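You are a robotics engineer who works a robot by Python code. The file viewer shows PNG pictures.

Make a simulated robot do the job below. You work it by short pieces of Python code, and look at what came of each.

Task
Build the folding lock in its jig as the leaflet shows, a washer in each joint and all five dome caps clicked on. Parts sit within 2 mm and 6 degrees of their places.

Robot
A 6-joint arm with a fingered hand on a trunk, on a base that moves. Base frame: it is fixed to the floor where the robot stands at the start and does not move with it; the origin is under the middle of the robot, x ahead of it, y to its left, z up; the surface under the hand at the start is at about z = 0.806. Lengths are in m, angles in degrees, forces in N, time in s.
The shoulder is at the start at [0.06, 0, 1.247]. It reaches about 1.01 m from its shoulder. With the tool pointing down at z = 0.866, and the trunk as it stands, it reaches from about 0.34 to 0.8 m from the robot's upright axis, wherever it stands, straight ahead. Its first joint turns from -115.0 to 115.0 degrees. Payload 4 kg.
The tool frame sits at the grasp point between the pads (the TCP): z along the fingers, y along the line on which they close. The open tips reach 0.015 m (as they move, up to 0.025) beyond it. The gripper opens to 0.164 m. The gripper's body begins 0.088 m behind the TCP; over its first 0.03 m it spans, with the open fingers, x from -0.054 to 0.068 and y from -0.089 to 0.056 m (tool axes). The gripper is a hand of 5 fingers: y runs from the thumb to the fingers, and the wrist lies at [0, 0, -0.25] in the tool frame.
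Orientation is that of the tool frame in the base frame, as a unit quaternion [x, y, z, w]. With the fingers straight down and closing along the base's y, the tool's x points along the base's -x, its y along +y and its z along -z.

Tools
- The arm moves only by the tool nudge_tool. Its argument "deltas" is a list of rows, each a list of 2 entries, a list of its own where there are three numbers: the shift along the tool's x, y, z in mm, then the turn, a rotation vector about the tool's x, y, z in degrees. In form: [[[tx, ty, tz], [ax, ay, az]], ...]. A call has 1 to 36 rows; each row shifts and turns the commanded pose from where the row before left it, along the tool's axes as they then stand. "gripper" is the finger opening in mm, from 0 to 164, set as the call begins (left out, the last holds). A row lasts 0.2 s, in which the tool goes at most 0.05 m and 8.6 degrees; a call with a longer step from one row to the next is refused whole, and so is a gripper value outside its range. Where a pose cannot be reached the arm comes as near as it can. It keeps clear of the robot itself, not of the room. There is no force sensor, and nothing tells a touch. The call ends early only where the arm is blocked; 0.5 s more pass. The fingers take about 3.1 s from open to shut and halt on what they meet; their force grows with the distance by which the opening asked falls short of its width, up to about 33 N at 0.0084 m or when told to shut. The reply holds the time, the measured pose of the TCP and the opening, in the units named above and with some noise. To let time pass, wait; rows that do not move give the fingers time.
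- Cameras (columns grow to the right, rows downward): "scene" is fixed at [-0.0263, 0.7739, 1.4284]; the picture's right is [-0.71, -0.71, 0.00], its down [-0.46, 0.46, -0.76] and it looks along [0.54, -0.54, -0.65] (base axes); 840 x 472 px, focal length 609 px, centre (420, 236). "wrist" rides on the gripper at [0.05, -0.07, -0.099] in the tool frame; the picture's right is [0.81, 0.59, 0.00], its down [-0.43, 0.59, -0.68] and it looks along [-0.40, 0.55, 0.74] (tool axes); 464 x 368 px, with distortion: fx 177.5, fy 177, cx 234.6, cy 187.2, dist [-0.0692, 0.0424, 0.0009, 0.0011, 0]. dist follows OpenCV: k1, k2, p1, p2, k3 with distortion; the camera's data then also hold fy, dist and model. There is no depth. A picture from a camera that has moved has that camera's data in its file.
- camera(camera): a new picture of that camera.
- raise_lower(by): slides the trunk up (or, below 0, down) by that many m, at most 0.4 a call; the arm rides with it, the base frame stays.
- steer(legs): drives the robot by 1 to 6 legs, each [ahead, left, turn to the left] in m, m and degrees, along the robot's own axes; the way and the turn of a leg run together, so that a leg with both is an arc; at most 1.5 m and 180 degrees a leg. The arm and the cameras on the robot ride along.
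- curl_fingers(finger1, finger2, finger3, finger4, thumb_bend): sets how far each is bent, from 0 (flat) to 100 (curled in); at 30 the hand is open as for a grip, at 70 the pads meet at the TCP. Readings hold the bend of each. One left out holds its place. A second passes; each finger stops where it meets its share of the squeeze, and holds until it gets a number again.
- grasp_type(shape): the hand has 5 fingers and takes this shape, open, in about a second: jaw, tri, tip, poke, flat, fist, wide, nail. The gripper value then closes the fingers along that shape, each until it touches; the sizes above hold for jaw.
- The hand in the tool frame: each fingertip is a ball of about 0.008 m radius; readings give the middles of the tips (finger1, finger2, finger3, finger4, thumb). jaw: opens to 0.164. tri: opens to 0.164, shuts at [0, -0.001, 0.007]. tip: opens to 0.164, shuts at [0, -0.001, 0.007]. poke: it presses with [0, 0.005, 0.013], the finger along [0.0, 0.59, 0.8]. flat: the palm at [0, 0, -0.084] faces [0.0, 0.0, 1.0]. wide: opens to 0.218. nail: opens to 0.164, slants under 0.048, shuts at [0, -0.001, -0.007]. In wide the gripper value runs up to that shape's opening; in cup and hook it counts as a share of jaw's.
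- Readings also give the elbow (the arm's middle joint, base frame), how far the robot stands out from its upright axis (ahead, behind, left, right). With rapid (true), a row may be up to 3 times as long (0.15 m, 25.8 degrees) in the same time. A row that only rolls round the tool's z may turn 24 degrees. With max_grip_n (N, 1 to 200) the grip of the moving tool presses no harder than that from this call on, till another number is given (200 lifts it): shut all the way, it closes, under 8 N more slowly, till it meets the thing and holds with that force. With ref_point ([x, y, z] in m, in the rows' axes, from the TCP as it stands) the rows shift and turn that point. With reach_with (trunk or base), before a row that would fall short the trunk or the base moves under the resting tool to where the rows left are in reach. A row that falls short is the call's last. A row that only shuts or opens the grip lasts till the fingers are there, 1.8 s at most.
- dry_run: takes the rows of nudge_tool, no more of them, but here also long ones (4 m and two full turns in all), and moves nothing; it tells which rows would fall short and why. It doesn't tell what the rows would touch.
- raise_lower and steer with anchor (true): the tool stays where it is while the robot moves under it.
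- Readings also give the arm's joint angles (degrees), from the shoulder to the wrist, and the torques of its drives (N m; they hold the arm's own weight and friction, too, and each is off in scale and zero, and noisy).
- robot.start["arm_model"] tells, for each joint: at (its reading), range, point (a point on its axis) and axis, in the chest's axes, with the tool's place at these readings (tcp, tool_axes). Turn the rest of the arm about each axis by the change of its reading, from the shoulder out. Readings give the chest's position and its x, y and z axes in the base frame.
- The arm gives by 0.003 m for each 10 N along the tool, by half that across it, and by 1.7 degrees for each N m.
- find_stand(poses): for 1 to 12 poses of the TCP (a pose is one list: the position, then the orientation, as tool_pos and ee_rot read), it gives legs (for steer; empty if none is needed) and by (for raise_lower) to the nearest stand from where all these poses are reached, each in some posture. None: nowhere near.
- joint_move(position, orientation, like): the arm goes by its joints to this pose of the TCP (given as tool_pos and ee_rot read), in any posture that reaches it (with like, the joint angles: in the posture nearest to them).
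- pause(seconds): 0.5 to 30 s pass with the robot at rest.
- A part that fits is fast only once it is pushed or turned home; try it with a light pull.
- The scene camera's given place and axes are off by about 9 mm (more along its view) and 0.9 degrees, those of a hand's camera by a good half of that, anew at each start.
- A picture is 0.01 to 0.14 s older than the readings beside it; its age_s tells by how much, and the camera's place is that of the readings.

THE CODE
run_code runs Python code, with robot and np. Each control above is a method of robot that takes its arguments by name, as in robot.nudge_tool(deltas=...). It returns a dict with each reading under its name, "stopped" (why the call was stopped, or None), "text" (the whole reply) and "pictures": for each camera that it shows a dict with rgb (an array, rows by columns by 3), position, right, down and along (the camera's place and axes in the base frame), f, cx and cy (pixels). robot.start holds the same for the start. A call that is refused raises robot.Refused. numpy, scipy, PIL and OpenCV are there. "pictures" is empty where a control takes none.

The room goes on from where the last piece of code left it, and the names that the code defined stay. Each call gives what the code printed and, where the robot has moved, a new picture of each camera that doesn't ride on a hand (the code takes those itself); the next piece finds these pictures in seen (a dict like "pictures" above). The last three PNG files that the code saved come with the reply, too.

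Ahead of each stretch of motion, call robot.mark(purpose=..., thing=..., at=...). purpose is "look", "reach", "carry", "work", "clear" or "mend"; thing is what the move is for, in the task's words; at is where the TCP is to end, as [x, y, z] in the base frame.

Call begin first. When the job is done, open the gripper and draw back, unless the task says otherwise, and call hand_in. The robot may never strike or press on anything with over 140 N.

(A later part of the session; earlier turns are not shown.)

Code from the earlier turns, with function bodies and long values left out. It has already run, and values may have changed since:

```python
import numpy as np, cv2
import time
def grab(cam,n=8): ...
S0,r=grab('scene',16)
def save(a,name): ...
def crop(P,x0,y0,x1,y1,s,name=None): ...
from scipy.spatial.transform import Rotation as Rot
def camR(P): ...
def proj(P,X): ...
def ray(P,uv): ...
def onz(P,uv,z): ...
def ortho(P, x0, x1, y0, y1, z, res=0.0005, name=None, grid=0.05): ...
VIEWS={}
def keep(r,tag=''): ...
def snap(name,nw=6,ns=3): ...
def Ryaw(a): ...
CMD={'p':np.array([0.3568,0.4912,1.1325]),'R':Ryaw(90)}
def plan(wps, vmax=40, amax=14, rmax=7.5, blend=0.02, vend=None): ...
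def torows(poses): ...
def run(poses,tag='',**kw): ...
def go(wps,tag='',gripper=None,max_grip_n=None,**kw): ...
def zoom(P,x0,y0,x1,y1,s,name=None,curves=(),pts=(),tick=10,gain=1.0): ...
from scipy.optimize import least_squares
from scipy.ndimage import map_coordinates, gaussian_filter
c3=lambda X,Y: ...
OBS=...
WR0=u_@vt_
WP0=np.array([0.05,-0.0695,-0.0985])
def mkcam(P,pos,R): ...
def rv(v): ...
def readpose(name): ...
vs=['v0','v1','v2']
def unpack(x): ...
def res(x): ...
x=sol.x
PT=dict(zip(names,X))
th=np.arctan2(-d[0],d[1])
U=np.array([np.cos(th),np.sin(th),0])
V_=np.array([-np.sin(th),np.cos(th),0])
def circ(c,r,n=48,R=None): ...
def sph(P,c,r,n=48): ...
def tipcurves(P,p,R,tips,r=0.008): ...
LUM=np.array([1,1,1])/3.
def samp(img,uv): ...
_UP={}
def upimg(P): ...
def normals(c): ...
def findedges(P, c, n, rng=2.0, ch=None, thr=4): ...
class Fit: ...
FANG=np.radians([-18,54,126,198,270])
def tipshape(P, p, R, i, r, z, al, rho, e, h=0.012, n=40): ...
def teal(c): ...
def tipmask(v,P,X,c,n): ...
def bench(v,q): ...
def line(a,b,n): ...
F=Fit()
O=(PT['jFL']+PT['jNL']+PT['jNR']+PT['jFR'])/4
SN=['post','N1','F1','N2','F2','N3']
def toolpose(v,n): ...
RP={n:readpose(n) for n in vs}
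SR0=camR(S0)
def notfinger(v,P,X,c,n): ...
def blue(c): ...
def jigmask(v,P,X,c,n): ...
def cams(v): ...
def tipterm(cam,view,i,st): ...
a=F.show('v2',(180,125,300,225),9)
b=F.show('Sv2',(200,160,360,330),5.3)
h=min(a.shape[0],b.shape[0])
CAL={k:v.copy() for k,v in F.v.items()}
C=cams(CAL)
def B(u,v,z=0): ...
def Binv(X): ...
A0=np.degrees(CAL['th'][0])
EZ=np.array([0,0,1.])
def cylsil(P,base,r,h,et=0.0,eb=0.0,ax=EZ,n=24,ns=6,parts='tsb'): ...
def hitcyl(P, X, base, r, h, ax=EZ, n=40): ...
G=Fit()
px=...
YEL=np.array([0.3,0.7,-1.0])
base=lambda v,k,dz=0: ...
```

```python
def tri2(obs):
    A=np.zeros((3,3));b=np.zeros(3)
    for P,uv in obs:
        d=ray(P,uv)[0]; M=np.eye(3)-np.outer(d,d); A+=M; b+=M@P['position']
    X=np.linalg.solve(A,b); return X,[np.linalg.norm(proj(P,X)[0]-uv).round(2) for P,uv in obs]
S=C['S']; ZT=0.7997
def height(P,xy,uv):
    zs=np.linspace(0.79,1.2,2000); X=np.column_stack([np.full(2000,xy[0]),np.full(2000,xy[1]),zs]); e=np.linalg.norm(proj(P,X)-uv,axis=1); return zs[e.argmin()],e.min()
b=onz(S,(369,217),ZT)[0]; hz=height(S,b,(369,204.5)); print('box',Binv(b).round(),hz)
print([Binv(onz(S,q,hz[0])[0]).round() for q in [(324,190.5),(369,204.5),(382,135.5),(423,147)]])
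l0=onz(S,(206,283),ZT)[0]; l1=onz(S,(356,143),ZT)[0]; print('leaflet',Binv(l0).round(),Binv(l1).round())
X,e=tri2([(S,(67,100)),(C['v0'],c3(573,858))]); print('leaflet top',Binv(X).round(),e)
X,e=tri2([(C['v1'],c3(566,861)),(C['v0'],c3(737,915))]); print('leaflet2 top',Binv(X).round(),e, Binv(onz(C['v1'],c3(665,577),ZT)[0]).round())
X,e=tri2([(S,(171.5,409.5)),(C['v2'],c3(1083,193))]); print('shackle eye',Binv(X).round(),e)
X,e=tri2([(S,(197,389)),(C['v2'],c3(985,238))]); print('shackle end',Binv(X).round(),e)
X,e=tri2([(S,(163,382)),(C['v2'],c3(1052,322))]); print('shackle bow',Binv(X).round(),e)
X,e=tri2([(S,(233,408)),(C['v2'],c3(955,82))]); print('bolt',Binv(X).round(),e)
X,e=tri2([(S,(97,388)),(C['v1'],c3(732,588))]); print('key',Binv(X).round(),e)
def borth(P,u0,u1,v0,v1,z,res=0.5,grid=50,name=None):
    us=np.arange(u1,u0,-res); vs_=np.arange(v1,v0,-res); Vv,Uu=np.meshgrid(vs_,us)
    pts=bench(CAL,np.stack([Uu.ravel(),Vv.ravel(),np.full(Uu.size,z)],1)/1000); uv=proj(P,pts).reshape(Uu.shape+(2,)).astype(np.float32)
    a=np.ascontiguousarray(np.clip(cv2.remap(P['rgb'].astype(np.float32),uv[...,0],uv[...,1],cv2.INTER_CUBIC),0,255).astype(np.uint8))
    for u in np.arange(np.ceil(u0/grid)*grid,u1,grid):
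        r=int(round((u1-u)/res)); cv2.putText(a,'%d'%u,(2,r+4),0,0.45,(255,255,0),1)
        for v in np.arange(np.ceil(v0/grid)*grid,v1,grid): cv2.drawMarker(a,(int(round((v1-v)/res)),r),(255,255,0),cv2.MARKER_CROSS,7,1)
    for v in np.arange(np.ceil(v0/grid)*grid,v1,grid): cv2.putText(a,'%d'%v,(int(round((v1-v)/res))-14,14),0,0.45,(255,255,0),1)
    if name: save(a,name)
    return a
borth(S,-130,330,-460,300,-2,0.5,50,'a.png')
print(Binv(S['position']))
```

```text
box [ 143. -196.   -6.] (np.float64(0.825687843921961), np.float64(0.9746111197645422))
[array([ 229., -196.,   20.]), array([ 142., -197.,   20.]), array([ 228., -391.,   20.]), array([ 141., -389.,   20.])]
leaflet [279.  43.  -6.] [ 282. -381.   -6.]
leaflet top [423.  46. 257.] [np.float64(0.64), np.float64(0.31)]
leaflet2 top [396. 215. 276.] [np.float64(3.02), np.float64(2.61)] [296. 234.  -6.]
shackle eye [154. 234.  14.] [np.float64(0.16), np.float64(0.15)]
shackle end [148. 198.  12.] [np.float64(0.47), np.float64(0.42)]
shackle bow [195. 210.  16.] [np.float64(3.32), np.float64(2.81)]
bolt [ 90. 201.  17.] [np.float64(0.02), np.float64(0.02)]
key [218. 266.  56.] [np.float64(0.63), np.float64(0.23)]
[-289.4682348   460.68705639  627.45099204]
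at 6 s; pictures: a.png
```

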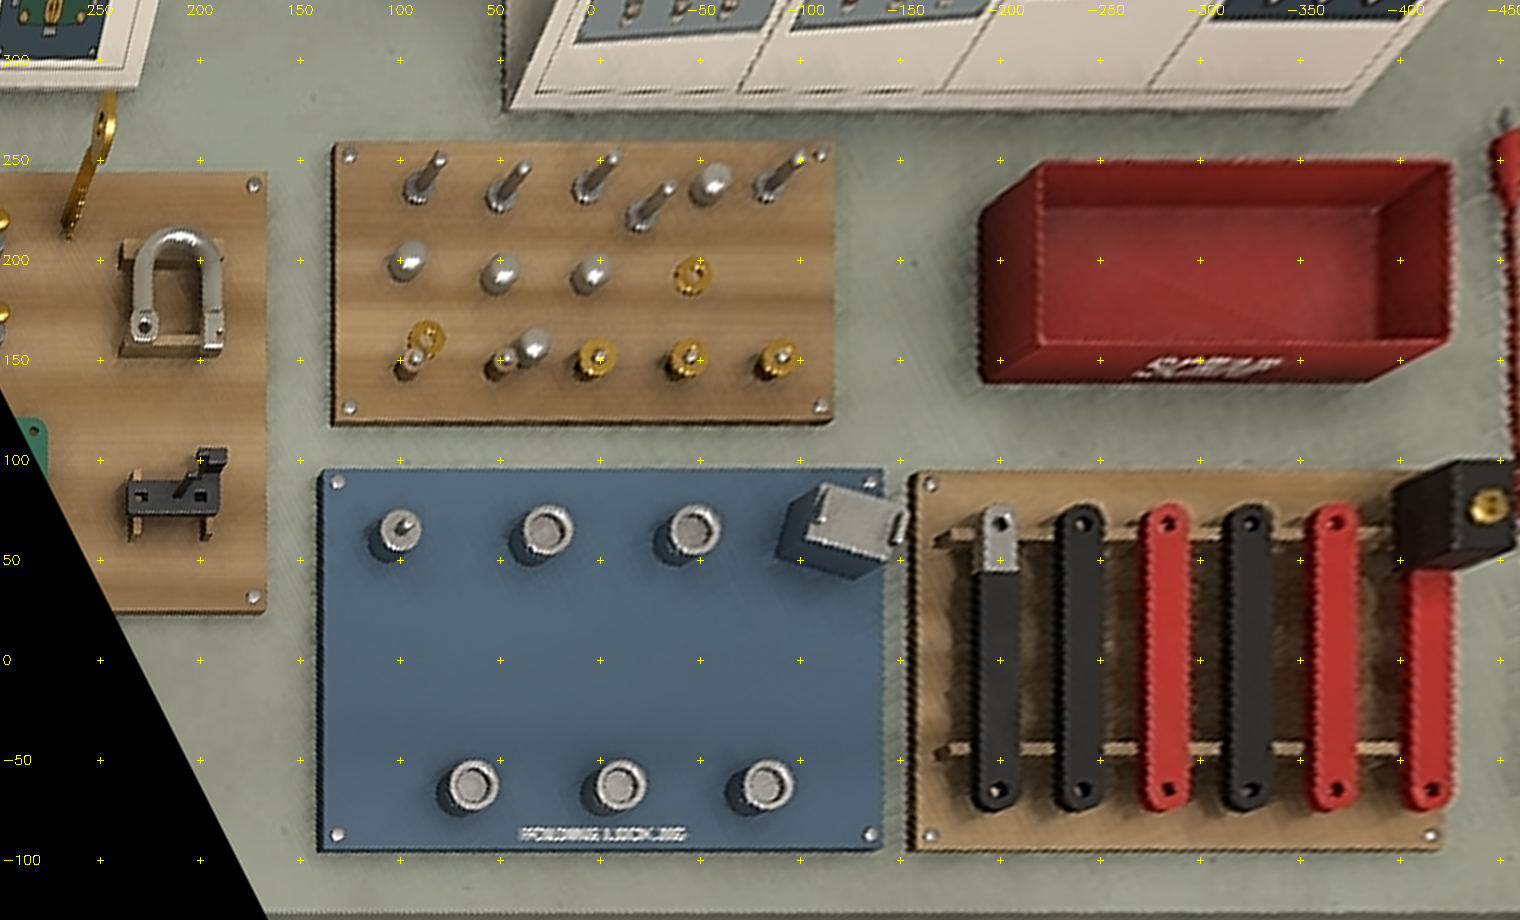

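```python
PART={k:Binv([*G.v[k],0.8037]) for k in px}
BOX={'scrap':(141,229,-391,-196,20),'shackle':(145,205,192,240,17),'bolt':(62,95,195,245,18),'seat':(35,80,-135,-80,22),'lockbody':(33,74,-425,-383,38),'rackbars':(-80,68,-415,-178,12)}
CYL={'key':(218,266,12,58),'post':(57.2,107.6,9.5,19)}
for k in px:
    u,v,_=PART[k]
    if k[0]=='P': CYL[k]=(u,v,3.4,17.5); CYL[k+'h']=(u,v,7.2,0.5)
    elif k[0]=='C': CYL[k]=(u,v,8.1,8)
    else: CYL[k]=(u,v,9,-0.3 if k[1] in 'ab' else 9.3)
for i in range(5): CYL['peg%d'%i]=(144.6,98.6-45*i,5.5,7.5); CYL['pegtip%d'%i]=(144.6,98.6-45*i,3,12)
for n in SN[1:]: CYL['sock'+n]=(*(CAL[n]*1000),11.5,12)
def handspheres(prof):
    o=[]
    for i in range(5):
        ch=[(118.5,-10.5,10.2),(104,-22,10),(80,-48,11),(45,-88,13)] if i in(0,3) else prof
        for a,b in zip(ch[:-1],ch[1:]):
            for t in np.linspace(0,1,8):
                r,z,q=np.array(a)*(1-t)+np.array(b)*t; o.append([r*np.cos(FANG[i]),r*np.sin(FANG[i]),z,q,i])
    o+=[[0,0,-120,58,5],[55,-76,-110,22,6]]
    return np.array(o)
def triprof(op): r=op/2+9; return [(r,9,10),(r+12,-4,10.5),(r/2+42,-35,12),(45,-88,13)]
def clearance(uvz,rel,prof,skip=()):
    H=handspheres(prof); Q=np.asarray(uvz)+H[:,:3]@Ryaw(rel).T; o=[]
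    for k,(u0,u1,v0,v1,t) in BOX.items():
        if k in skip: continue
        d=np.sqrt(np.maximum(np.maximum(u0-Q[:,0],Q[:,0]-u1),0)**2+np.maximum(np.maximum(v0-Q[:,1],Q[:,1]-v1),0)**2+np.maximum(Q[:,2]-t,0)**2)-H[:,3]; o.append((d.min().round(1),k,int(H[d.argmin(),4])))
    for k,(u,v,r,t) in CYL.items():
        if k in skip: continue
        d=np.hypot(np.maximum(np.hypot(Q[:,0]-u,Q[:,1]-v)-r,0),np.maximum(Q[:,2]-t,0))-H[:,3]; o.append((d.min().round(1),k,int(H[d.argmin(),4])))
    for k,u0,v0,v1 in(('leaflet',278,-381,46),('leaflet2',294,215,700)):
        n=np.array([-263,144.]);n/=np.linalg.norm(n); dd=(Q[:,0]-u0)*n[0]+(Q[:,2]+6)*n[1]
        d=np.hypot(np.maximum(dd,0),np.maximum(np.maximum(v0-Q[:,1],Q[:,1]-v1),0))-H[:,3]; o.append((d.min().round(1),k,int(H[d.argmin(),4])))
    return [(float(a),b,c) for a,b,c in sorted(o)[:2]]
for k in ['P1','P2','P3','P4','P5']:
    print(k,[(rel,clearance([*PART[k][:2],20],rel,triprof(15),(k,k+'h'))[0]) for rel in range(-10,50,10)])
def RB(rel): return Ryaw(A0+rel)
OFF=np.array([-0.002,0,0.001])   # actual - commanded
robot.mark(purpose='reach',thing='first pin',at=list(B(*PART['P1'][:2],20)))
r=go([(B(*PART['P1'][:2],75)-OFF,RB(30)),(B(*PART['P1'][:2],46)-OFF,None)],'over P1',blend=0.03)
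W,S_=snap('v3',8,3)
a=zoom(W,150,90,320,220,6); save(a,'a.png'); crop(W,0,0,464,368,2.5,'b.png')
```

```text
P1 [(-10, (2.8, 'C1', 4)), (0, (3.3, 'shackle', 0)), (10, (3.2, 'P4', 3)), (20, (5.2, 'shackle', 0)), (30, (10.5, 'C1', 4)), (40, (5.5, 'leaflet', 3))]
P2 [(-10, (5.1, 'C2', 4)), (0, (5.0, 'C2', 4)), (10, (6.0, 'C2', 4)), (20, (6.7, 'P5', 3)), (30, (5.3, 'P1', 1)), (40, (2.5, 'P1', 1))]
P3 [(-10, (7.6, 'C3', 4)), (0, (7.1, 'C3', 4)), (10, (7.7, 'C3', 4)), (20, (6.3, 'P4', 4)), (30, (2.2, 'P4', 4)), (40, (-1.9, 'P4', 4))]
P4 [(-10, (1.8, 'C4', 2)), (0, (-0.3, 'P3', 1)), (10, (-4.2, 'P3', 1)), (20, (-6.7, 'P3', 1)), (30, (-6.8, 'P3', 1)), (40, (-4.4, 'P3', 1))]
P5 [(-10, (3.0, 'scrap', 3)), (0, (0.3, 'scrap', 3)), (10, (0.3, 'scrap', 3)), (20, (2.4, 'C4', 1)), (30, (-0.1, 'C4', 1)), (40, (-2.0, 'C4', 1))]
over P1 rows 7 t 8.2 stopped None cmd [0.5806 0.5812 0.8507] err mm [-2.5 -0.9  0.8] deg [-0.24  0.34 -0.01] open 0.0195 trunk 0.215
at 8 s; pictures: scene, a.png, b.png
```

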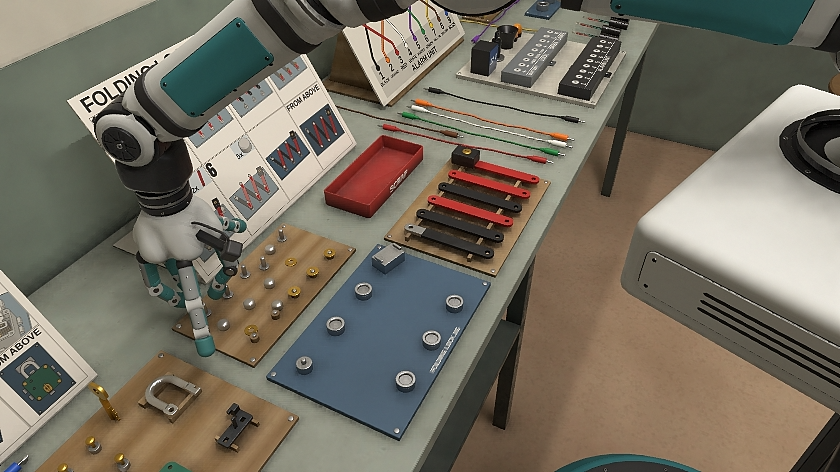

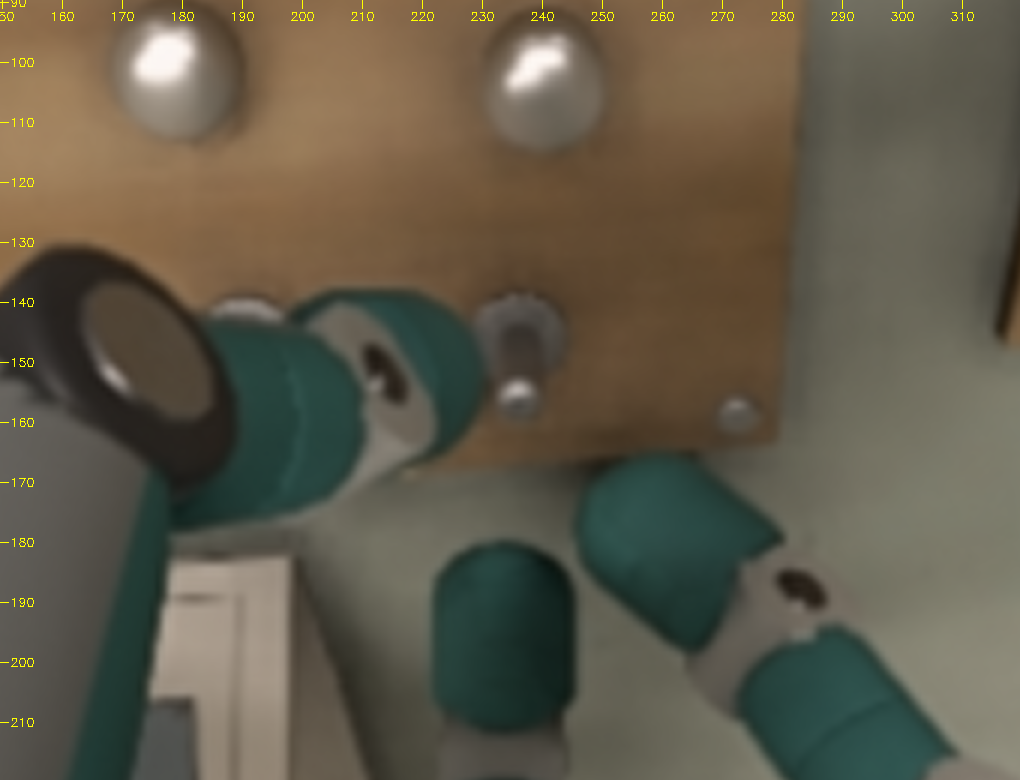

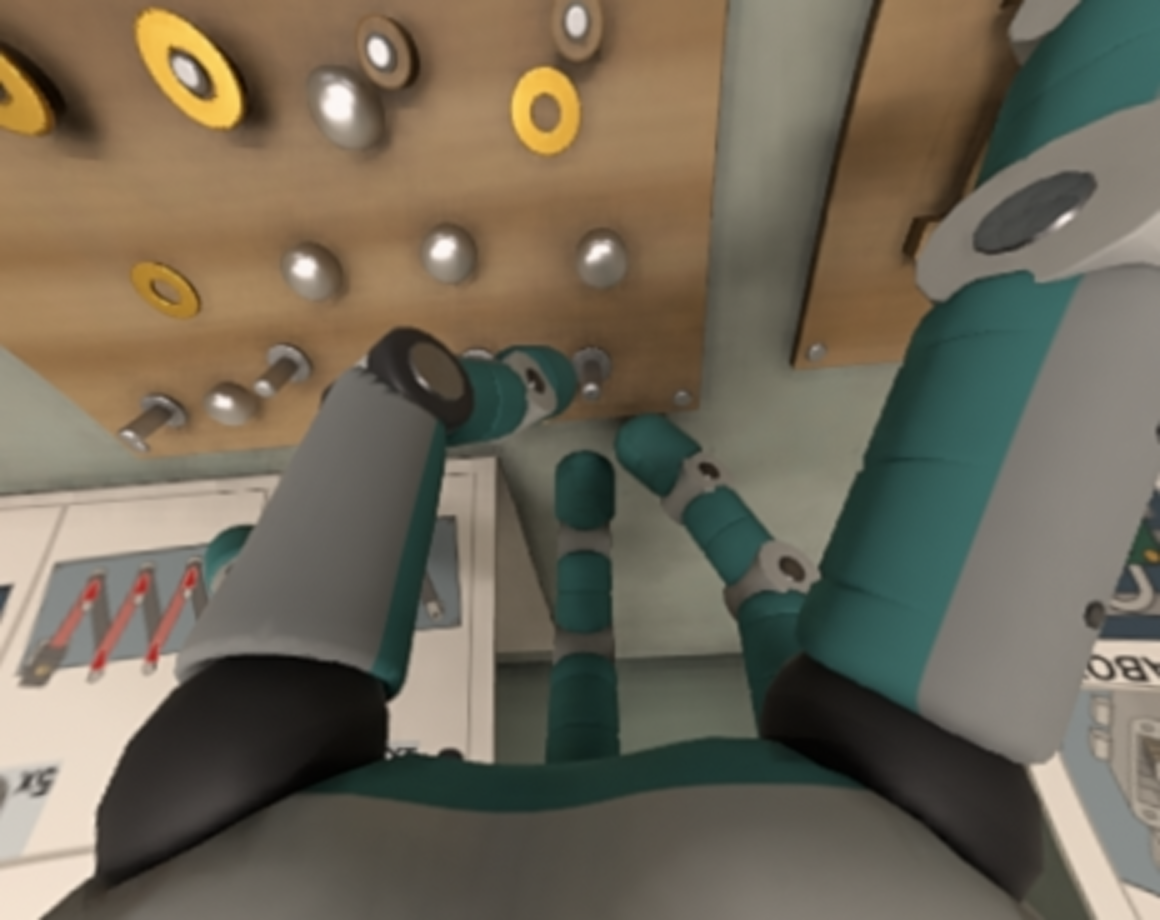

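```python
def addview(Fi,n,sig=(7e-4,3e-3)):
    RP[n]=readpose(n); Fi.add(n,np.zeros(6),[sig[0]]*3+[sig[1]]*3)
    if n not in vs: vs.append(n)
addview(F,'v3')
for n in ('v0','v1','v2'): F.pri[n]=(np.zeros(6),np.array([7e-4]*3+[3e-3]*3))
F.add('zb',-0.002,0.0005); F.add('pin',[0.007,0.0025,0.0032,0.019],0.002); F.add('cap',[0.008,0.0098,0.006],0.002); F.add('wash',[0.009,0.0036,0.0015,0.0093],0.002)
for k in px: F.add(k,PART[k][:2]/1000,0.003)
F.add('board',[0.1195,0.2595,-0.1175,0.132],0.003)
bb=lambda v,k,dz=0:bench(v,[*v[k],v['zb'][0]+dz])[0]
def handmask(v,P,X,c,n):
    up=upimg(P); f=lambda o:samp(up,(c+n*o+0.5)*3-0.5)
    return ~teal(f(2.5))&~teal(f(-2.5))&~teal(f(0))
def wood(c): return (c[...,0]>1.12*c[...,1])&(c[...,1]>1.15*c[...,2])
def boardmask(v,P,X,c,n):
    up=upimg(P); f=lambda o:samp(up,(c+n*o+0.5)*3-0.5); o=f(3)
    return wood(f(-2.5))&wood(f(-5))&~teal(o)&~wood(o)&(o[:,1]>o[:,2]*1.08)&(o[:,1]>o[:,0]*0.92)
def partterms(Fi,cam,k):
    if k[0]=='P':
        Fi.term(cam,lambda v,P:cylsil(P,bb(v,k),v['pin'][0],v['pin'][1],0.0005,0.0005,ns=1),mask=lambda v,P,X,c,n:~hitcyl(P,X,bb(v,k),0.0042,0.022)&handmask(v,P,X,c,n),ch=None if cam[0]=='S' else [-.6,0,1],name=k+'h',thr=2,sig=0.5)
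        Fi.term(cam,lambda v,P:cylsil(P,bb(v,k,0.007),v['pin'][2],v['pin'][3]-0.007,0.0015,parts='ts',n=12,ns=8),mask=handmask,ch=None if cam[0]=='S' else [-.6,0,1],name=k+'s',thr=2,sig=0.5)
    elif k[0]=='C': Fi.term(cam,lambda v,P:cylsil(P,bb(v,k),*v['cap'],ns=2),ch=[-0.6,0,1] if cam[0]!='S' else None,mask=handmask,name=k,thr=2,sig=0.6)
    else: Fi.term(cam,lambda v,P:cylsil(P,bb(v,k,0 if k[1] in 'ab' else v['wash'][3]),v['wash'][0],v['wash'][2],0.0003,0.0003,ns=1),ch=YEL,mask=handmask,name=k,thr=4,sig=0.3)
def boardterms(Fi,cam):
    for k in range(4):
        def fn(v,P,k=k):
            u0,u1,v0,v1=v['board']; z=v['zb'][0]; m=0.006
            a,b=[((u0,v0+m),(u0,v1-m)),((u1,v0+m),(u1,v1-m)),((u0+m,v0),(u1-m,v0)),((u0+m,v1),(u1-m,v1))][k]
            return bench(v,line([*a,z],[*b,z],40))
        ins=lambda v:bench(v,[0.19,0.007,-0.002])[0]
        mid=fn(Fi.v,None).mean(0); out=mid-ins(Fi.v); P=Fi.cams(Fi.v)[cam]; cs=(P['position']-mid)@out/np.linalg.norm(out)/np.linalg.norm(P['position']-mid)
        if cs<0.02: Fi.term(cam,fn,ch=[1,-0.8,-0.3],mask=boardmask,name='bedge%d'%k,inside=ins,sig=0.35,thr=3)
for k in px: partterms(F,'S',k)
for k in ('P1','P5','C1','C2','Wa','Wb'): partterms(F,'v2',k)
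for k in ('P1','P4','P5','C1','C2','C3','C4','C5','Wa','Wb','W3','W4'): partterms(F,'v3',k)
for c_ in ('S','v1','v2','v3'): boardterms(F,c_)
for i in (1,2,4): tipterm('v3','v3',i,'t20')
tipterm('Sv3','v3',0,'flat')
t0=time.time(); F.solve((3,2,1.3,1.0),nfev=4); print(time.time()-t0)
for k in F.v: print(k,(F.v[k]*1000).round(2),end='; ')
CAL={k:v.copy() for k,v in F.v.items()}; C=cams(CAL)
p,R=toolpose(CAL,'v3'); print('\ntool',Binv(p).round(2),'cmd',Binv(CMD['p']).round(2),'pin in tool',(R.T@(bb(CAL,'P1',0.0145)-p)*1000).round(2),np.degrees(Rot.from_matrix(R@CMD['R'].T).as_rotvec()).round(2))
F.show('v3',(0,0,300,220),5.5,'a.png')
```

```text
133.78846311569214
sp [-9.05 -4.26  4.69]; sr [ 6.37 -2.05  2.04]; wp [-0.98  4.95  2.53]; wr [ 2.09 -2.08  3.91]; v0 [-0.49 -0.12 -0.51 -0.25  0.11  0.98]; v1 [-0.39  0.23  0.23 -1.27 -1.23 -1.54]; v2 [ 0.35  0.1   0.33 -3.38  2.65 -1.25]; o [382.77 421.51 805.66]; th [315.83]; post [ 57.23 107.57]; N1 [-67.35  71.99]; F1 [57.2  35.88]; N2 [-67.47   0.14]; F2 [ 57.11 -35.84]; N3 [-67.51 -71.61]; zs [11.99]; zp [11.7]; rs [11.51]; rp [9.43]; jig [ 94.91 139.71]; bS [177.25]; bW [248.15]; wi [-0.62 -1.29 -3.7  -1.04]; si [-0.71]; tipshape [10.15  8.29]; thumbshape [9.88 8.22]; open [  92.03    8.34 -156.64]; t20 [ 19.12  10.07 827.05]; flat [ 118.37   -9.64 -591.98]; v3 [-0.05 -0.53  0.25 -3.66  0.84  0.05]; zb [-2.]; pin [ 7.14  1.94  3.07 18.31]; cap [7.98 9.59 6.23]; wash [8.84 3.6  1.16 9.35]; P1 [235.53  91.35]; P2 [232.29  49.38]; P3 [236.22   6.46]; P4 [221.44 -19.62]; P5 [235.81 -83.36]; C1 [197.09  98.51]; C2 [190.26  52.28]; C3 [190.56   6.88]; C4 [234.88 -52.08]; C5 [153.46  37.11]; Wa [159.45  87.47]; Wb [191.59 -45.68]; W3 [144.94   8.57]; W4 [144.77 -36.91]; W5 [144.49 -81.7 ]; board [ 119.46  259.55 -117.01  132.4 ];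 
tool [234.75  90.06  46.11] cmd [237.65  90.35  45.01] pin in tool [ 0.79  1.61 33.59] [-0.44  0.25  0.02]
at 8 s; pictures: a.png
```

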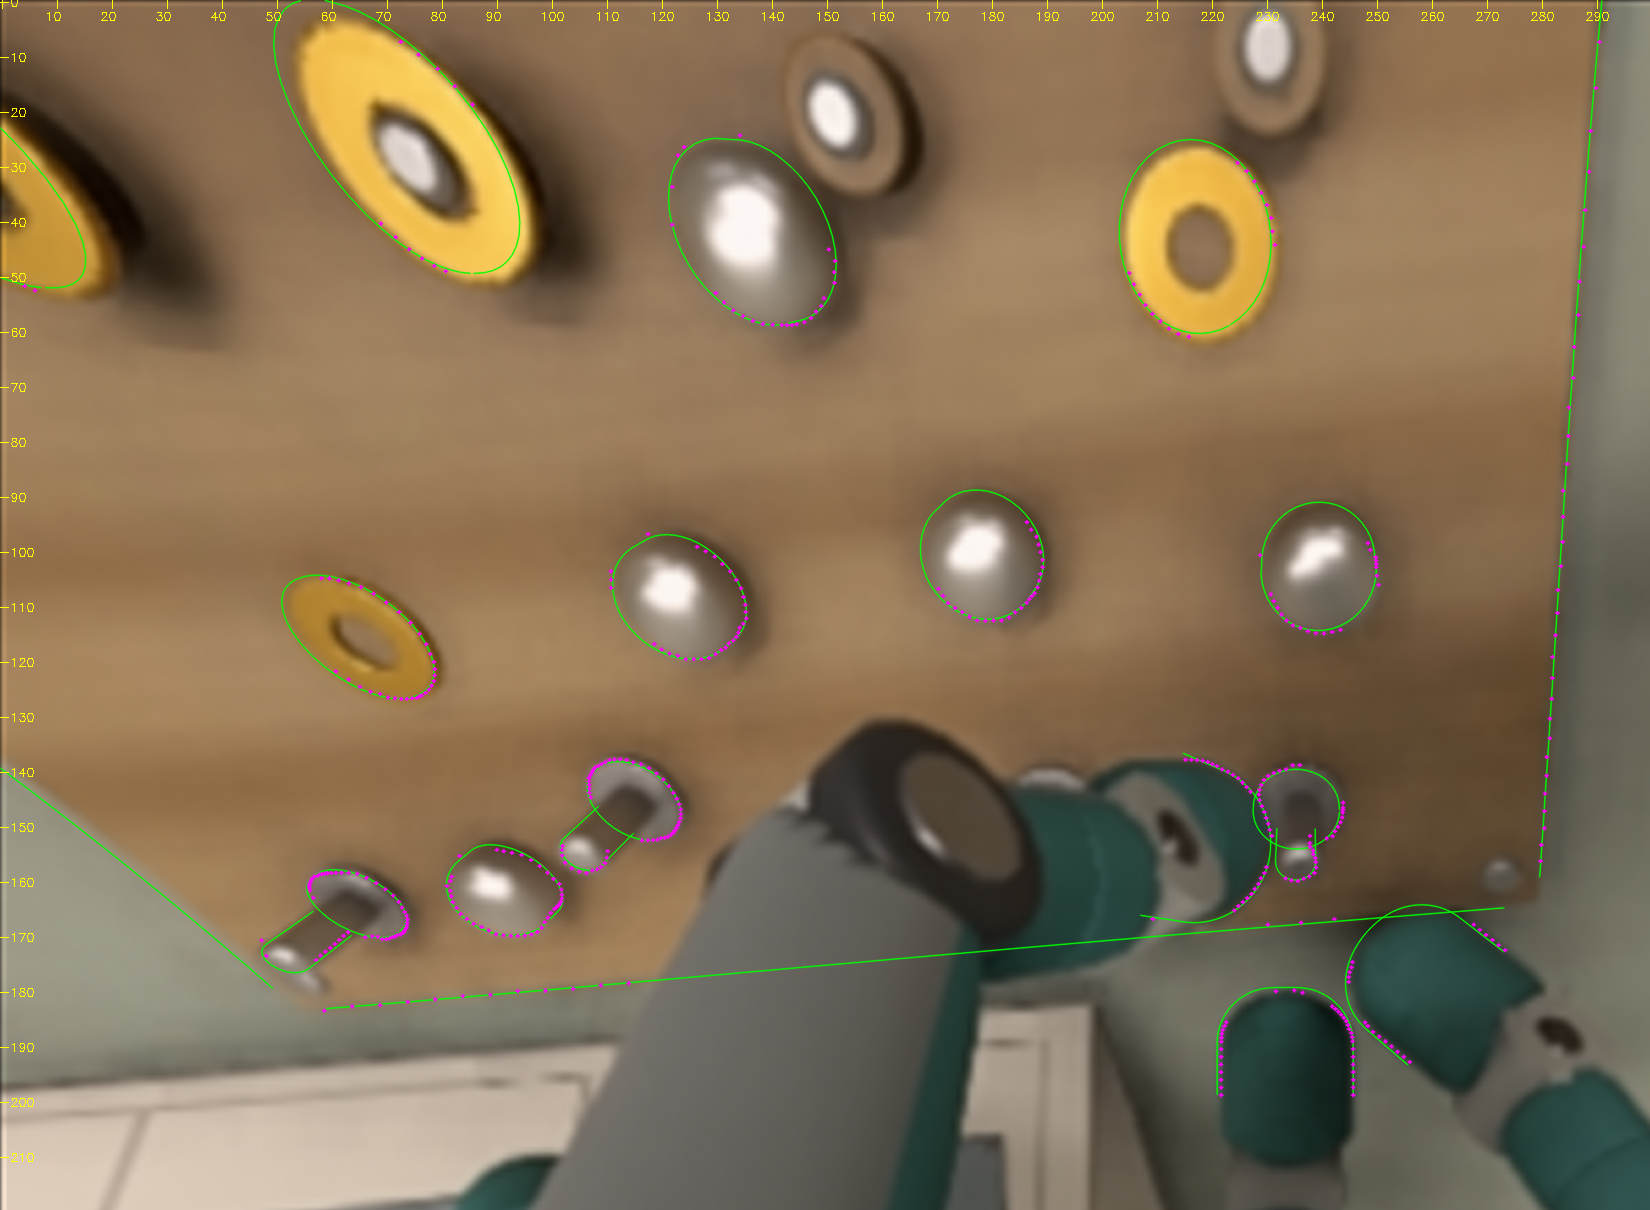

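```python
class Track(dict):
    def __init__(s,d): super().__init__(d); s.used=set()
    def __getitem__(s,k): s.used.add(k); return super().__getitem__(k)
def camR(P):
    return np.array([P['right'],P['down'],P['along']],float).T
def cam1(v,n):
    if n[0]=='S':
        S=mkcam(S0,S0['position']+v['sp'],rv(v['sr'])@SR0); S['f']=S0['f']*(1+v['si'][0])
        if n!='S': S['rgb']=VIEWS[n[1:]]['S']['rgb']
        return S
    p,R=toolpose(v,n); k=v['wi']; W=mkcam(VIEWS[n]['W'],p+R@(WP0+v['wp']),R@rv(v['wr'])@WR0)
    W['f']=177.5*(1+k[0]); W['fy']=177.0*(1+k[0]); W['cx']=234.6+177*k[1]; W['cy']=187.2+177*k[2]; W['dist']=np.array([-0.0692+k[3],0.0424,0.0009,0.0011,0])
    return W
class Lazy(dict):
    def __init__(s,v): s.v=v
    def __missing__(s,n): s[n]=cam1(s.v,n); return s[n]
def cams(v): return Lazy(v)
def readpose(name):
    V=VIEWS[name]; r=V['r']; W=V['W']
    R1=Rot.from_quat(r['ee_rot']).as_matrix(); R2=Rot.from_matrix(camR(W)).as_matrix()@WR0.T
    R=Rot.from_matrix([R1,R2]).mean().as_matrix()
    return (np.array(r['tool_pos'])+W['position']-R@WP0)/2,R
def solve(s,rngs=(3,2,1.3,1.0),nit=2,**kw):
    ks=[k for k in s.v if k in s.pri]; ix=dict(zip(ks,np.cumsum([0]+[len(s.v[k]) for k in ks]))); N=sum(len(s.v[k]) for k in ks)
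    for rng in rngs:
        s.match(rng)
        for it in range(nit):
            H=np.zeros((N,N)); g=np.zeros(N); cc={}; cost=0
            def getcam(n,k=None,j=0,v=None):
                if (n,None,0) not in cc:
                    T=Track(s.v); cc[n,None,0]=cam1(T,n); cc[n]=T.used
                if k not in cc[n]: return cc[n,None,0]
                if (n,k,j) not in cc: cc[n,k,j]=cam1(v,n)
                return cc[n,k,j]
            def acc(f,used,r0,w):
                cols=[];J=[]
                for k in used:
                    if k not in ix: continue
                    for j in range(len(s.v[k])):
                        v=dict(s.v); a=v[k].copy(); a[j]+=1e-5; v[k]=a
                        J.append((f(v,k,j)-r0)/1e-5); cols.append(ix[k]+j)
                if cols:
                    J=np.array(J); H[np.ix_(cols,cols)]+=(J*w)@J.T; g[cols]+=(J*w)@r0
            for t in s.terms:
                ok=t['ok']
                if not ok.any(): continue
                def f(v,k=None,j=0,t=t,ok=ok):
                    P=getcam(t['cam'],k,j,v); r=np.sum((proj(P,t['fn'](v,P)[ok])-t['e'][ok])*t['n'][ok],1)
                    return (r+v[t['bias']][0] if t['bias'] else r)/t['sig']
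                T=Track(s.v); r0=f(T); w=t['w'][ok]**2/(1+r0**2/(4*max(1,rng/1.3)**2)); cost+=(w*r0**2).sum()
                acc(f,T.used|cc[t['cam']],r0,w)
            for e in s.extra:
                T=Track(s.v); r0=np.ravel(e(T)); acc(lambda v,k,j:np.ravel(e(v)),T.used,r0,np.ones(len(r0)))
            for k in ks:
                i=np.arange(ix[k],ix[k]+len(s.v[k])); m,sg=s.pri[k]; H[i,i]+=1/sg**2; g[i]+=(s.v[k]-m)/sg**2
            dx=-np.linalg.solve(H,g)
            s.v={**s.v,**{k:s.v[k]+dx[ix[k]:ix[k]+len(s.v[k])] for k in ks}}
    sd=np.sqrt(np.diag(np.linalg.inv(H))); s.sd={k:sd[ix[k]:ix[k]+len(s.v[k])] for k in ks}; s.cost=cost; return s
Fit.solve=solve; Fit.cams=staticmethod(cams); F.cams=cams
t0=time.time(); F.solve((4,4,3,2,1.3,1.0)); print(time.time()-t0)
for k in F.v: print(k,(F.v[k]*1000).round(2),end='; ')
CAL={k:v.copy() for k,v in F.v.items()}; C=cams(CAL)
p,R=toolpose(CAL,'v3'); print('\ntool',Binv(p).round(2),'cmd',Binv(CMD['p']).round(2),'pin in tool',(R.T@(bb(CAL,'P1',0.0145)-p)*1000).round(2),np.degrees(Rot.from_matrix(R@CMD['R'].T).as_rotvec()).round(2))
F.show('v3',(0,0,300,220),5,'a.png')
```

```text
20.295793294906616
sp [-10.21  -4.42   7.24]; sr [ 7.34 -1.38  3.63]; wp [-0.52  3.71  0.78]; wr [-0.34 -4.25  3.31]; v0 [-0.25 -0.23 -0.78 -1.33 -0.43  1.17]; v1 [-0.42  0.25  0.06 -1.85 -1.21 -0.8 ]; v2 [ 0.51  0.2   0.04 -1.59  2.17 -0.33]; o [382.9  421.74 805.99]; th [317.37]; post [ 57.26 107.71]; N1 [-67.51  71.96]; F1 [57.27 35.82]; N2 [-67.64   0.  ]; F2 [ 57.17 -36.06]; N3 [-67.68 -71.85]; zs [11.94]; zp [11.85]; rs [11.51]; rp [9.43]; jig [ 95.03 139.9 ]; bS [187.25]; bW [260.15]; wi [ 0.18 -3.21 -2.57  0.02]; si [0.11]; tipshape [10.21  8.56]; thumbshape [9.91 8.78]; open [  92.13    6.78 -155.67]; t20 [ 19.55   9.41 806.12]; flat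 [ 118.89  -10.73 -599.62]; v3 [ 0.25 -0.18  0.68 -1.04  1.19  1.13]; zb [-1.5]; pin [ 7.3   1.51  2.32 16.97]; cap [ 6.03 11.7   5.56]; wash [8.82 3.6  0.86 8.72]; P1 [235.53  91.65]; P2 [232.13  49.58]; P3 [236.59   6.48]; P4 [221.49 -20.61]; P5 [236.46 -84.79]; C1 [198.45 100.13]; C2 [191.98  53.05]; C3 [191.7    8.03]; C4 [235.48 -51.08]; C5 [153.61  36.57]; Wa [159.8   87.64]; Wb [191.77 -46.49]; W3 [145.39   8.09]; W4 [144.93 -37.28]; W5 [144.84 -82.15]; board [ 119.5   259.71 -116.68  132.62]; 
tool [235.09  89.75  46.21] cmd [237.59  89.8   44.68] pin in tool [ 1.42  1.55 33.2 ] [-0.29  0.27  0.08]
at 8 s; pictures: a.png
```

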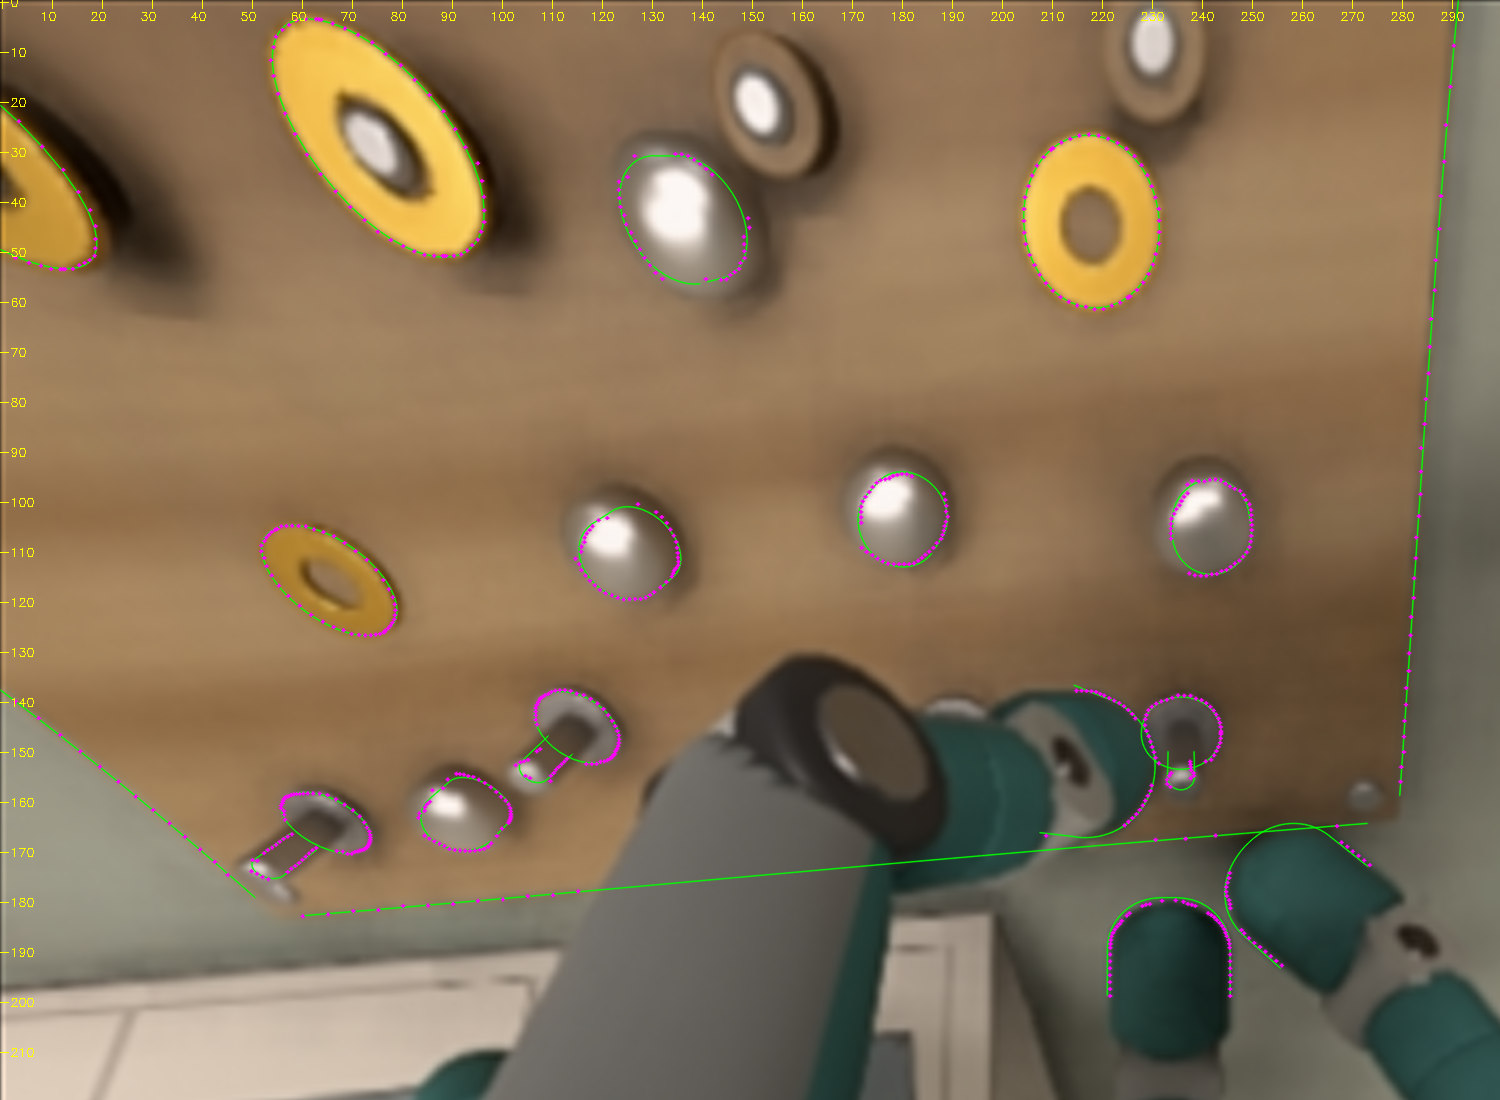

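```python
def tipshape(P,p,R,i,r,z,al,rho,e,tp=0.0,h=0.012,n=40):
    er=R@np.array([np.cos(FANG[i]),np.sin(FANG[i]),0]); ez=R[:,2]
    ax=ez*np.cos(al)-er*np.sin(al); c=p+er*r+ez*z
    d=c-P['position']; L=np.linalg.norm(d); d=d/L
    e1=ax-d*(ax@d); e1/=np.linalg.norm(e1); e2=np.cross(d,e1)
    a=np.radians(np.linspace(-84,84,n)); N0=np.outer(np.cos(a),e1)+np.outer(np.sin(a),e2); N=N0
    for k in range(3):
        Nr=N-np.outer(N@ax,ax); Nr/=np.linalg.norm(Nr,axis=1,keepdims=True)+1e-12; Q=c+Nr*(rho-e)+N*e
        w=Q-P['position']; w/=np.linalg.norm(w,axis=1,keepdims=True); N=N0-w*np.sum(N0*w,1,keepdims=True); N/=np.linalg.norm(N,axis=1,keepdims=True)
    ts=np.linspace(0,h,8)[1:]
    return np.vstack([Q[0]+np.outer(ts[::-1],-ax+tp*Nr[0]),Q,Q[-1]+np.outer(ts,-ax+tp*Nr[-1])])
F.terms=[t for t in F.terms if not(t['name'][0]=='C' or (t['name'][0]=='P' and t['name'][-1]=='s'))]
F.add('tipshape',[0.010,0.0083,0.03],[0.002,0.002,0.1]); F.add('thumbshape',[0.010,0.0083,0.03],[0.002,0.002,0.1]); F.add('btW',0,0.5); F.add('btS',0,0.5)
for t in F.terms:
    if t['name'].startswith('tip'): t['bias']='btS' if t['cam'][0]=='S' else 'btW'
    if t['name'][0]=='P': t['sig']=0.8
F.v['pin']=np.array([0.007,0.002,0.003,0.0185])
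for k in px:
    if k[0] in 'CP': F.v[k]=PART[k][:2]/1000
F.solve((1.5,1.2,1.0))
for k in F.v: print(k,(F.v[k]*1000).round(2),end='; ')
CAL={k:v.copy() for k,v in F.v.items()}; C=cams(CAL)
p,R=toolpose(CAL,'v3'); print('\ntool',Binv(p).round(2),'cmd',Binv(CMD['p']).round(2),'pin in tool',(R.T@(bb(CAL,'P1',0.0145)-p)*1000).round(2),np.degrees(Rot.from_matrix(R@CMD['R'].T).as_rotvec()).round(2))
W=C['v3']
def pincurves(P,b,ax=EZ,rh=0.007,th=0.002,rs=0.003,H=0.0185):
    return [proj(P,cylsil(P,b,rh,th,0.0004,0.0004,ax)),proj(P,cylsil(P,b+ax*th,rs,H-th,0.001,0,ax))]
a=F.show('v3',(200,130,280,210),10,gain=1.6,more=pincurves(W,bb(CAL,'P1'))+[(proj(W,[p+R[:,2]*t for t in(0.0,0.05)]),(255,255,0))])
b=zoom(W,45,125,135,185,13.34,gain=1.2); 
save(np.hstack([a,b[:800]]),'a.png')
```

```text
sp [-10.25  -4.6    7.14]; sr [ 7.54 -1.73  3.9 ]; wp [-1.01  4.31  0.71]; wr [ 0.81 -3.2   2.94]; v0 [ 0.01 -0.38 -0.71 -1.3  -0.23  1.09]; v1 [-0.21  0.16  0.14 -1.83 -1.01 -1.06]; v2 [ 0.32  0.46  0.02 -1.98  1.5  -0.86]; o [383.18 421.79 805.97]; th [317.29]; post [ 57.29 107.73]; N1 [-67.54  71.99]; F1 [57.29 35.83]; N2 [-6.765e+01  1.000e-02]; F2 [ 57.21 -36.06]; N3 [-67.68 -71.85]; zs [11.94]; zp [11.8]; rs [11.51]; rp [9.44]; jig [ 95.06 139.93]; bS [185.57]; bW [260.06]; wi [-0.1  -2.99 -3.02  0.07]; si [0.11]; tipshape [10.22  8.75 11.01]; thumbshape [10.01  8.34  8.52]; open [  92.1     6.73 -150.54]; t20 [ 19.21   8.6  840.61]; flat [ 118.59  -11.36 -620.85]; v3 [-0.03 -0.19  0.64 -1.79  0.92  0.26]; zb [-1.3]; pin [ 7.23  1.71  3.2  19.  ]; cap [8.  9.8 6. ]; wash [8.83 3.6  0.83 8.66]; P1 [235.31  91.77]; P2 [232.09  49.71]; P3 [236.33   6.61]; P4 [221.37 -20.39]; P5 [236.29 -84.44]; C1 [196.85  98.25]; C2 [189.89  52.21]; C3 [190.65   7.01]; C4 [234.74 -52.26]; C5 [153.55  37.05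]; Wa [159.81  87.72]; Wb [191.71 -46.36]; W3 [145.37   8.16]; W4 [144.9  -37.21]; W5 [144.82 -82.02]; board [ 119.5   259.58 -116.48  132.63]; btW [-252.23]; btS [116.95]; 
tool [234.54  89.9   46.18] cmd [237.31  89.87  44.7 ] pin in tool [ 1.25  1.85 32.97] [-0.33  0.26  0.03]
at 8 s; pictures: a.png
```

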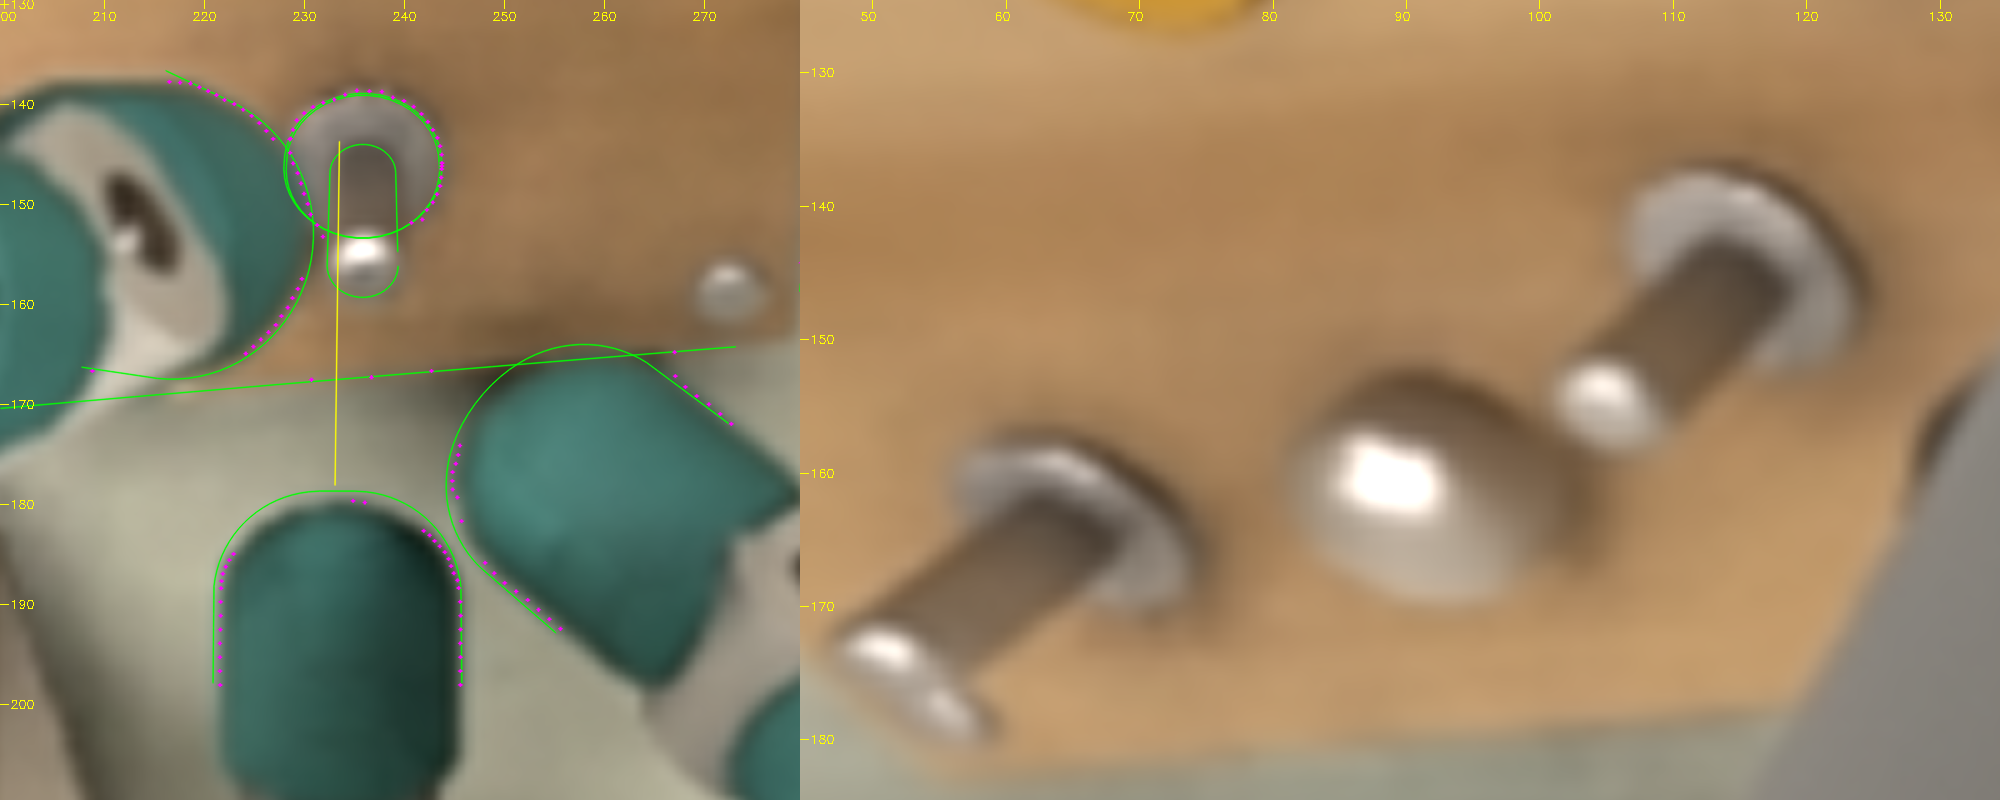

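```python
BASE_TERMS=list(F.terms)
def newfit():
    Fi=Fit(); Fi.v={k:v.copy() for k,v in CAL.items()}; return Fi
def jigterms(Fi,cam,socks=SN,mask=None):
    mk=handmask if mask is None else (lambda *a:handmask(*a)&mask(*a))
    for n in socks:
        Fi.term(cam,(lambda n:lambda v,P:circ(bench(v,[*v[n],v['zp' if n=='post' else 'zs'][0]])[0],v['rp' if n=='post' else 'rs'][0],40))(n),ch=LUM,name=n,bias='bS' if cam[0]=='S' else 'bW',thr=8,mask=mk)
    P=cam1(Fi.v,cam)
    for k,(a,b) in enumerate([((1,.95),(1,-.95)),((-1,.95),(-1,-.95)),((.93,1),(-.93,1)),((.93,-1),(-.93,-1))]):
        fn=(lambda a,b:lambda v,P:bench(v,line([*(v['jig']*a),0],[*(v['jig']*b),0],80)))(a,b)
        mid=fn(Fi.v,None).mean(0); out=mid-Fi.v['o']; cs=(P['position']-mid)@out/np.linalg.norm(out)/np.linalg.norm(P['position']-mid)
        if cs<0.02: Fi.term(cam,fn,ch=[-1,-.5,0.3],mask=jigmask,name='edge%d'%k,inside=lambda v:v['o'],sig=0.35)
def match(s,rng):
    C=cams(s.v)
    for t in s.terms:
        P=C[t['cam']]; X=t['fn'](s.v,P); cc=(X-P['position'])@camR(P); vis=(cc[:,2]>0.02)&(np.hypot(cc[:,0],cc[:,1])<1.75*cc[:,2])
        if vis.sum()<3: t.update(ok=np.zeros(len(X),bool)); continue
        c=np.clip(proj(P,X),-2000,2000); n=normals(c)
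        ins=X.mean(0) if t['inside'] is None else t['inside'](s.v)
        inw=proj(P,X+(ins-X)*0.02)-c
        if np.sum(np.sign(np.sum(inw*n,1))[vis])>0:n=-n
        e,ok,b=findedges(P,c,n,min(rng,t.get('maxr',9)),t['ch'],t['thr']); ok&=vis
        if t['mask'] is not None: ok&=t['mask'](s.v,P,X,c,n)
        t.update(e=e,ok=ok,n=n,w=np.sqrt(np.clip(np.linalg.norm(np.gradient(c,axis=0),axis=1)/1.5,0,1)))
Fit.match=match
ONBOARD=set(px)
def locboard(n,rngs=(4,2.5,1.3,1.0)):
    Fi=newfit(); addview(Fi,n,(8e-4,2e-3)); boardterms(Fi,n)
    for k in ONBOARD:
        if k[0]=='W': partterms(Fi,n,k)
    Fi.solve(rngs); CAL[n]=Fi.v[n]; p,R=toolpose(CAL,n); r=VIEWS[n]['r']
    print(n,'tool',Binv(p).round(2),'-cmd',((p-r['cp'])*1000).round(2),'rot',np.degrees(Rot.from_matrix(R@r['cR'].T).as_rotvec()).round(2),'vs reading',(Fi.v[n]*1000).round(1),'sd',(Fi.sd[n]*1000).round(2))
    return Fi,p,R
def shift(d,tag,**kw): return go([(CMD['p']+np.asarray(d),None)],tag,**kw)
p,R=toolpose(CAL,'v3'); tgt=B(*CAL['P1']*1000,20.5); d=tgt-p; print(d)
r=go([(CMD['p']+[d[0],d[1],-0.006],None),(CMD['p']+d,None)],'down P1',vmax=12,amax=5)
W,S_=snap('v4',8,3); Fi,p,R=locboard('v4')
print('pin in tool',(R.T@(bb(CAL,'P1',0.0145)-p)*1000).round(2))
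W=cam1(CAL,'v4')
a=Fi.show('v4',(200,130,280,210),10,gain=1.6,more=pincurves(W,bb(CAL,'P1'))+[(proj(W,[p+R[:,2]*t for t in(0.0,0.02)]),(255,255,0))])
b=Fi.show('v4',(0,0,320,220),3.64); save(np.hstack([a,b[:800]]),'a.png')
```

```text
[ 0.00015082  0.00202142 -0.02568413]
down P1 rows 4 t 9.2 stopped None cmd [0.5808 0.5832 0.825 ] err mm [-1.7 -0.   0.6] deg [-0.11  0.04 -0.01] open 0.0195 trunk 0.215
v4 tool [235.69  92.16  19.49] -cmd [-2.41 -0.36  0.47] rot [-0.19  0.08  0.02] vs reading [-1.1 -0.1 -0.  -1.2  0.   1. ] sd [0.03 0.04 0.1  0.79 0.87 0.3 ]
pin in tool [-0.14 -0.5   6.29]
at 9 s; pictures: scene, a.png
```

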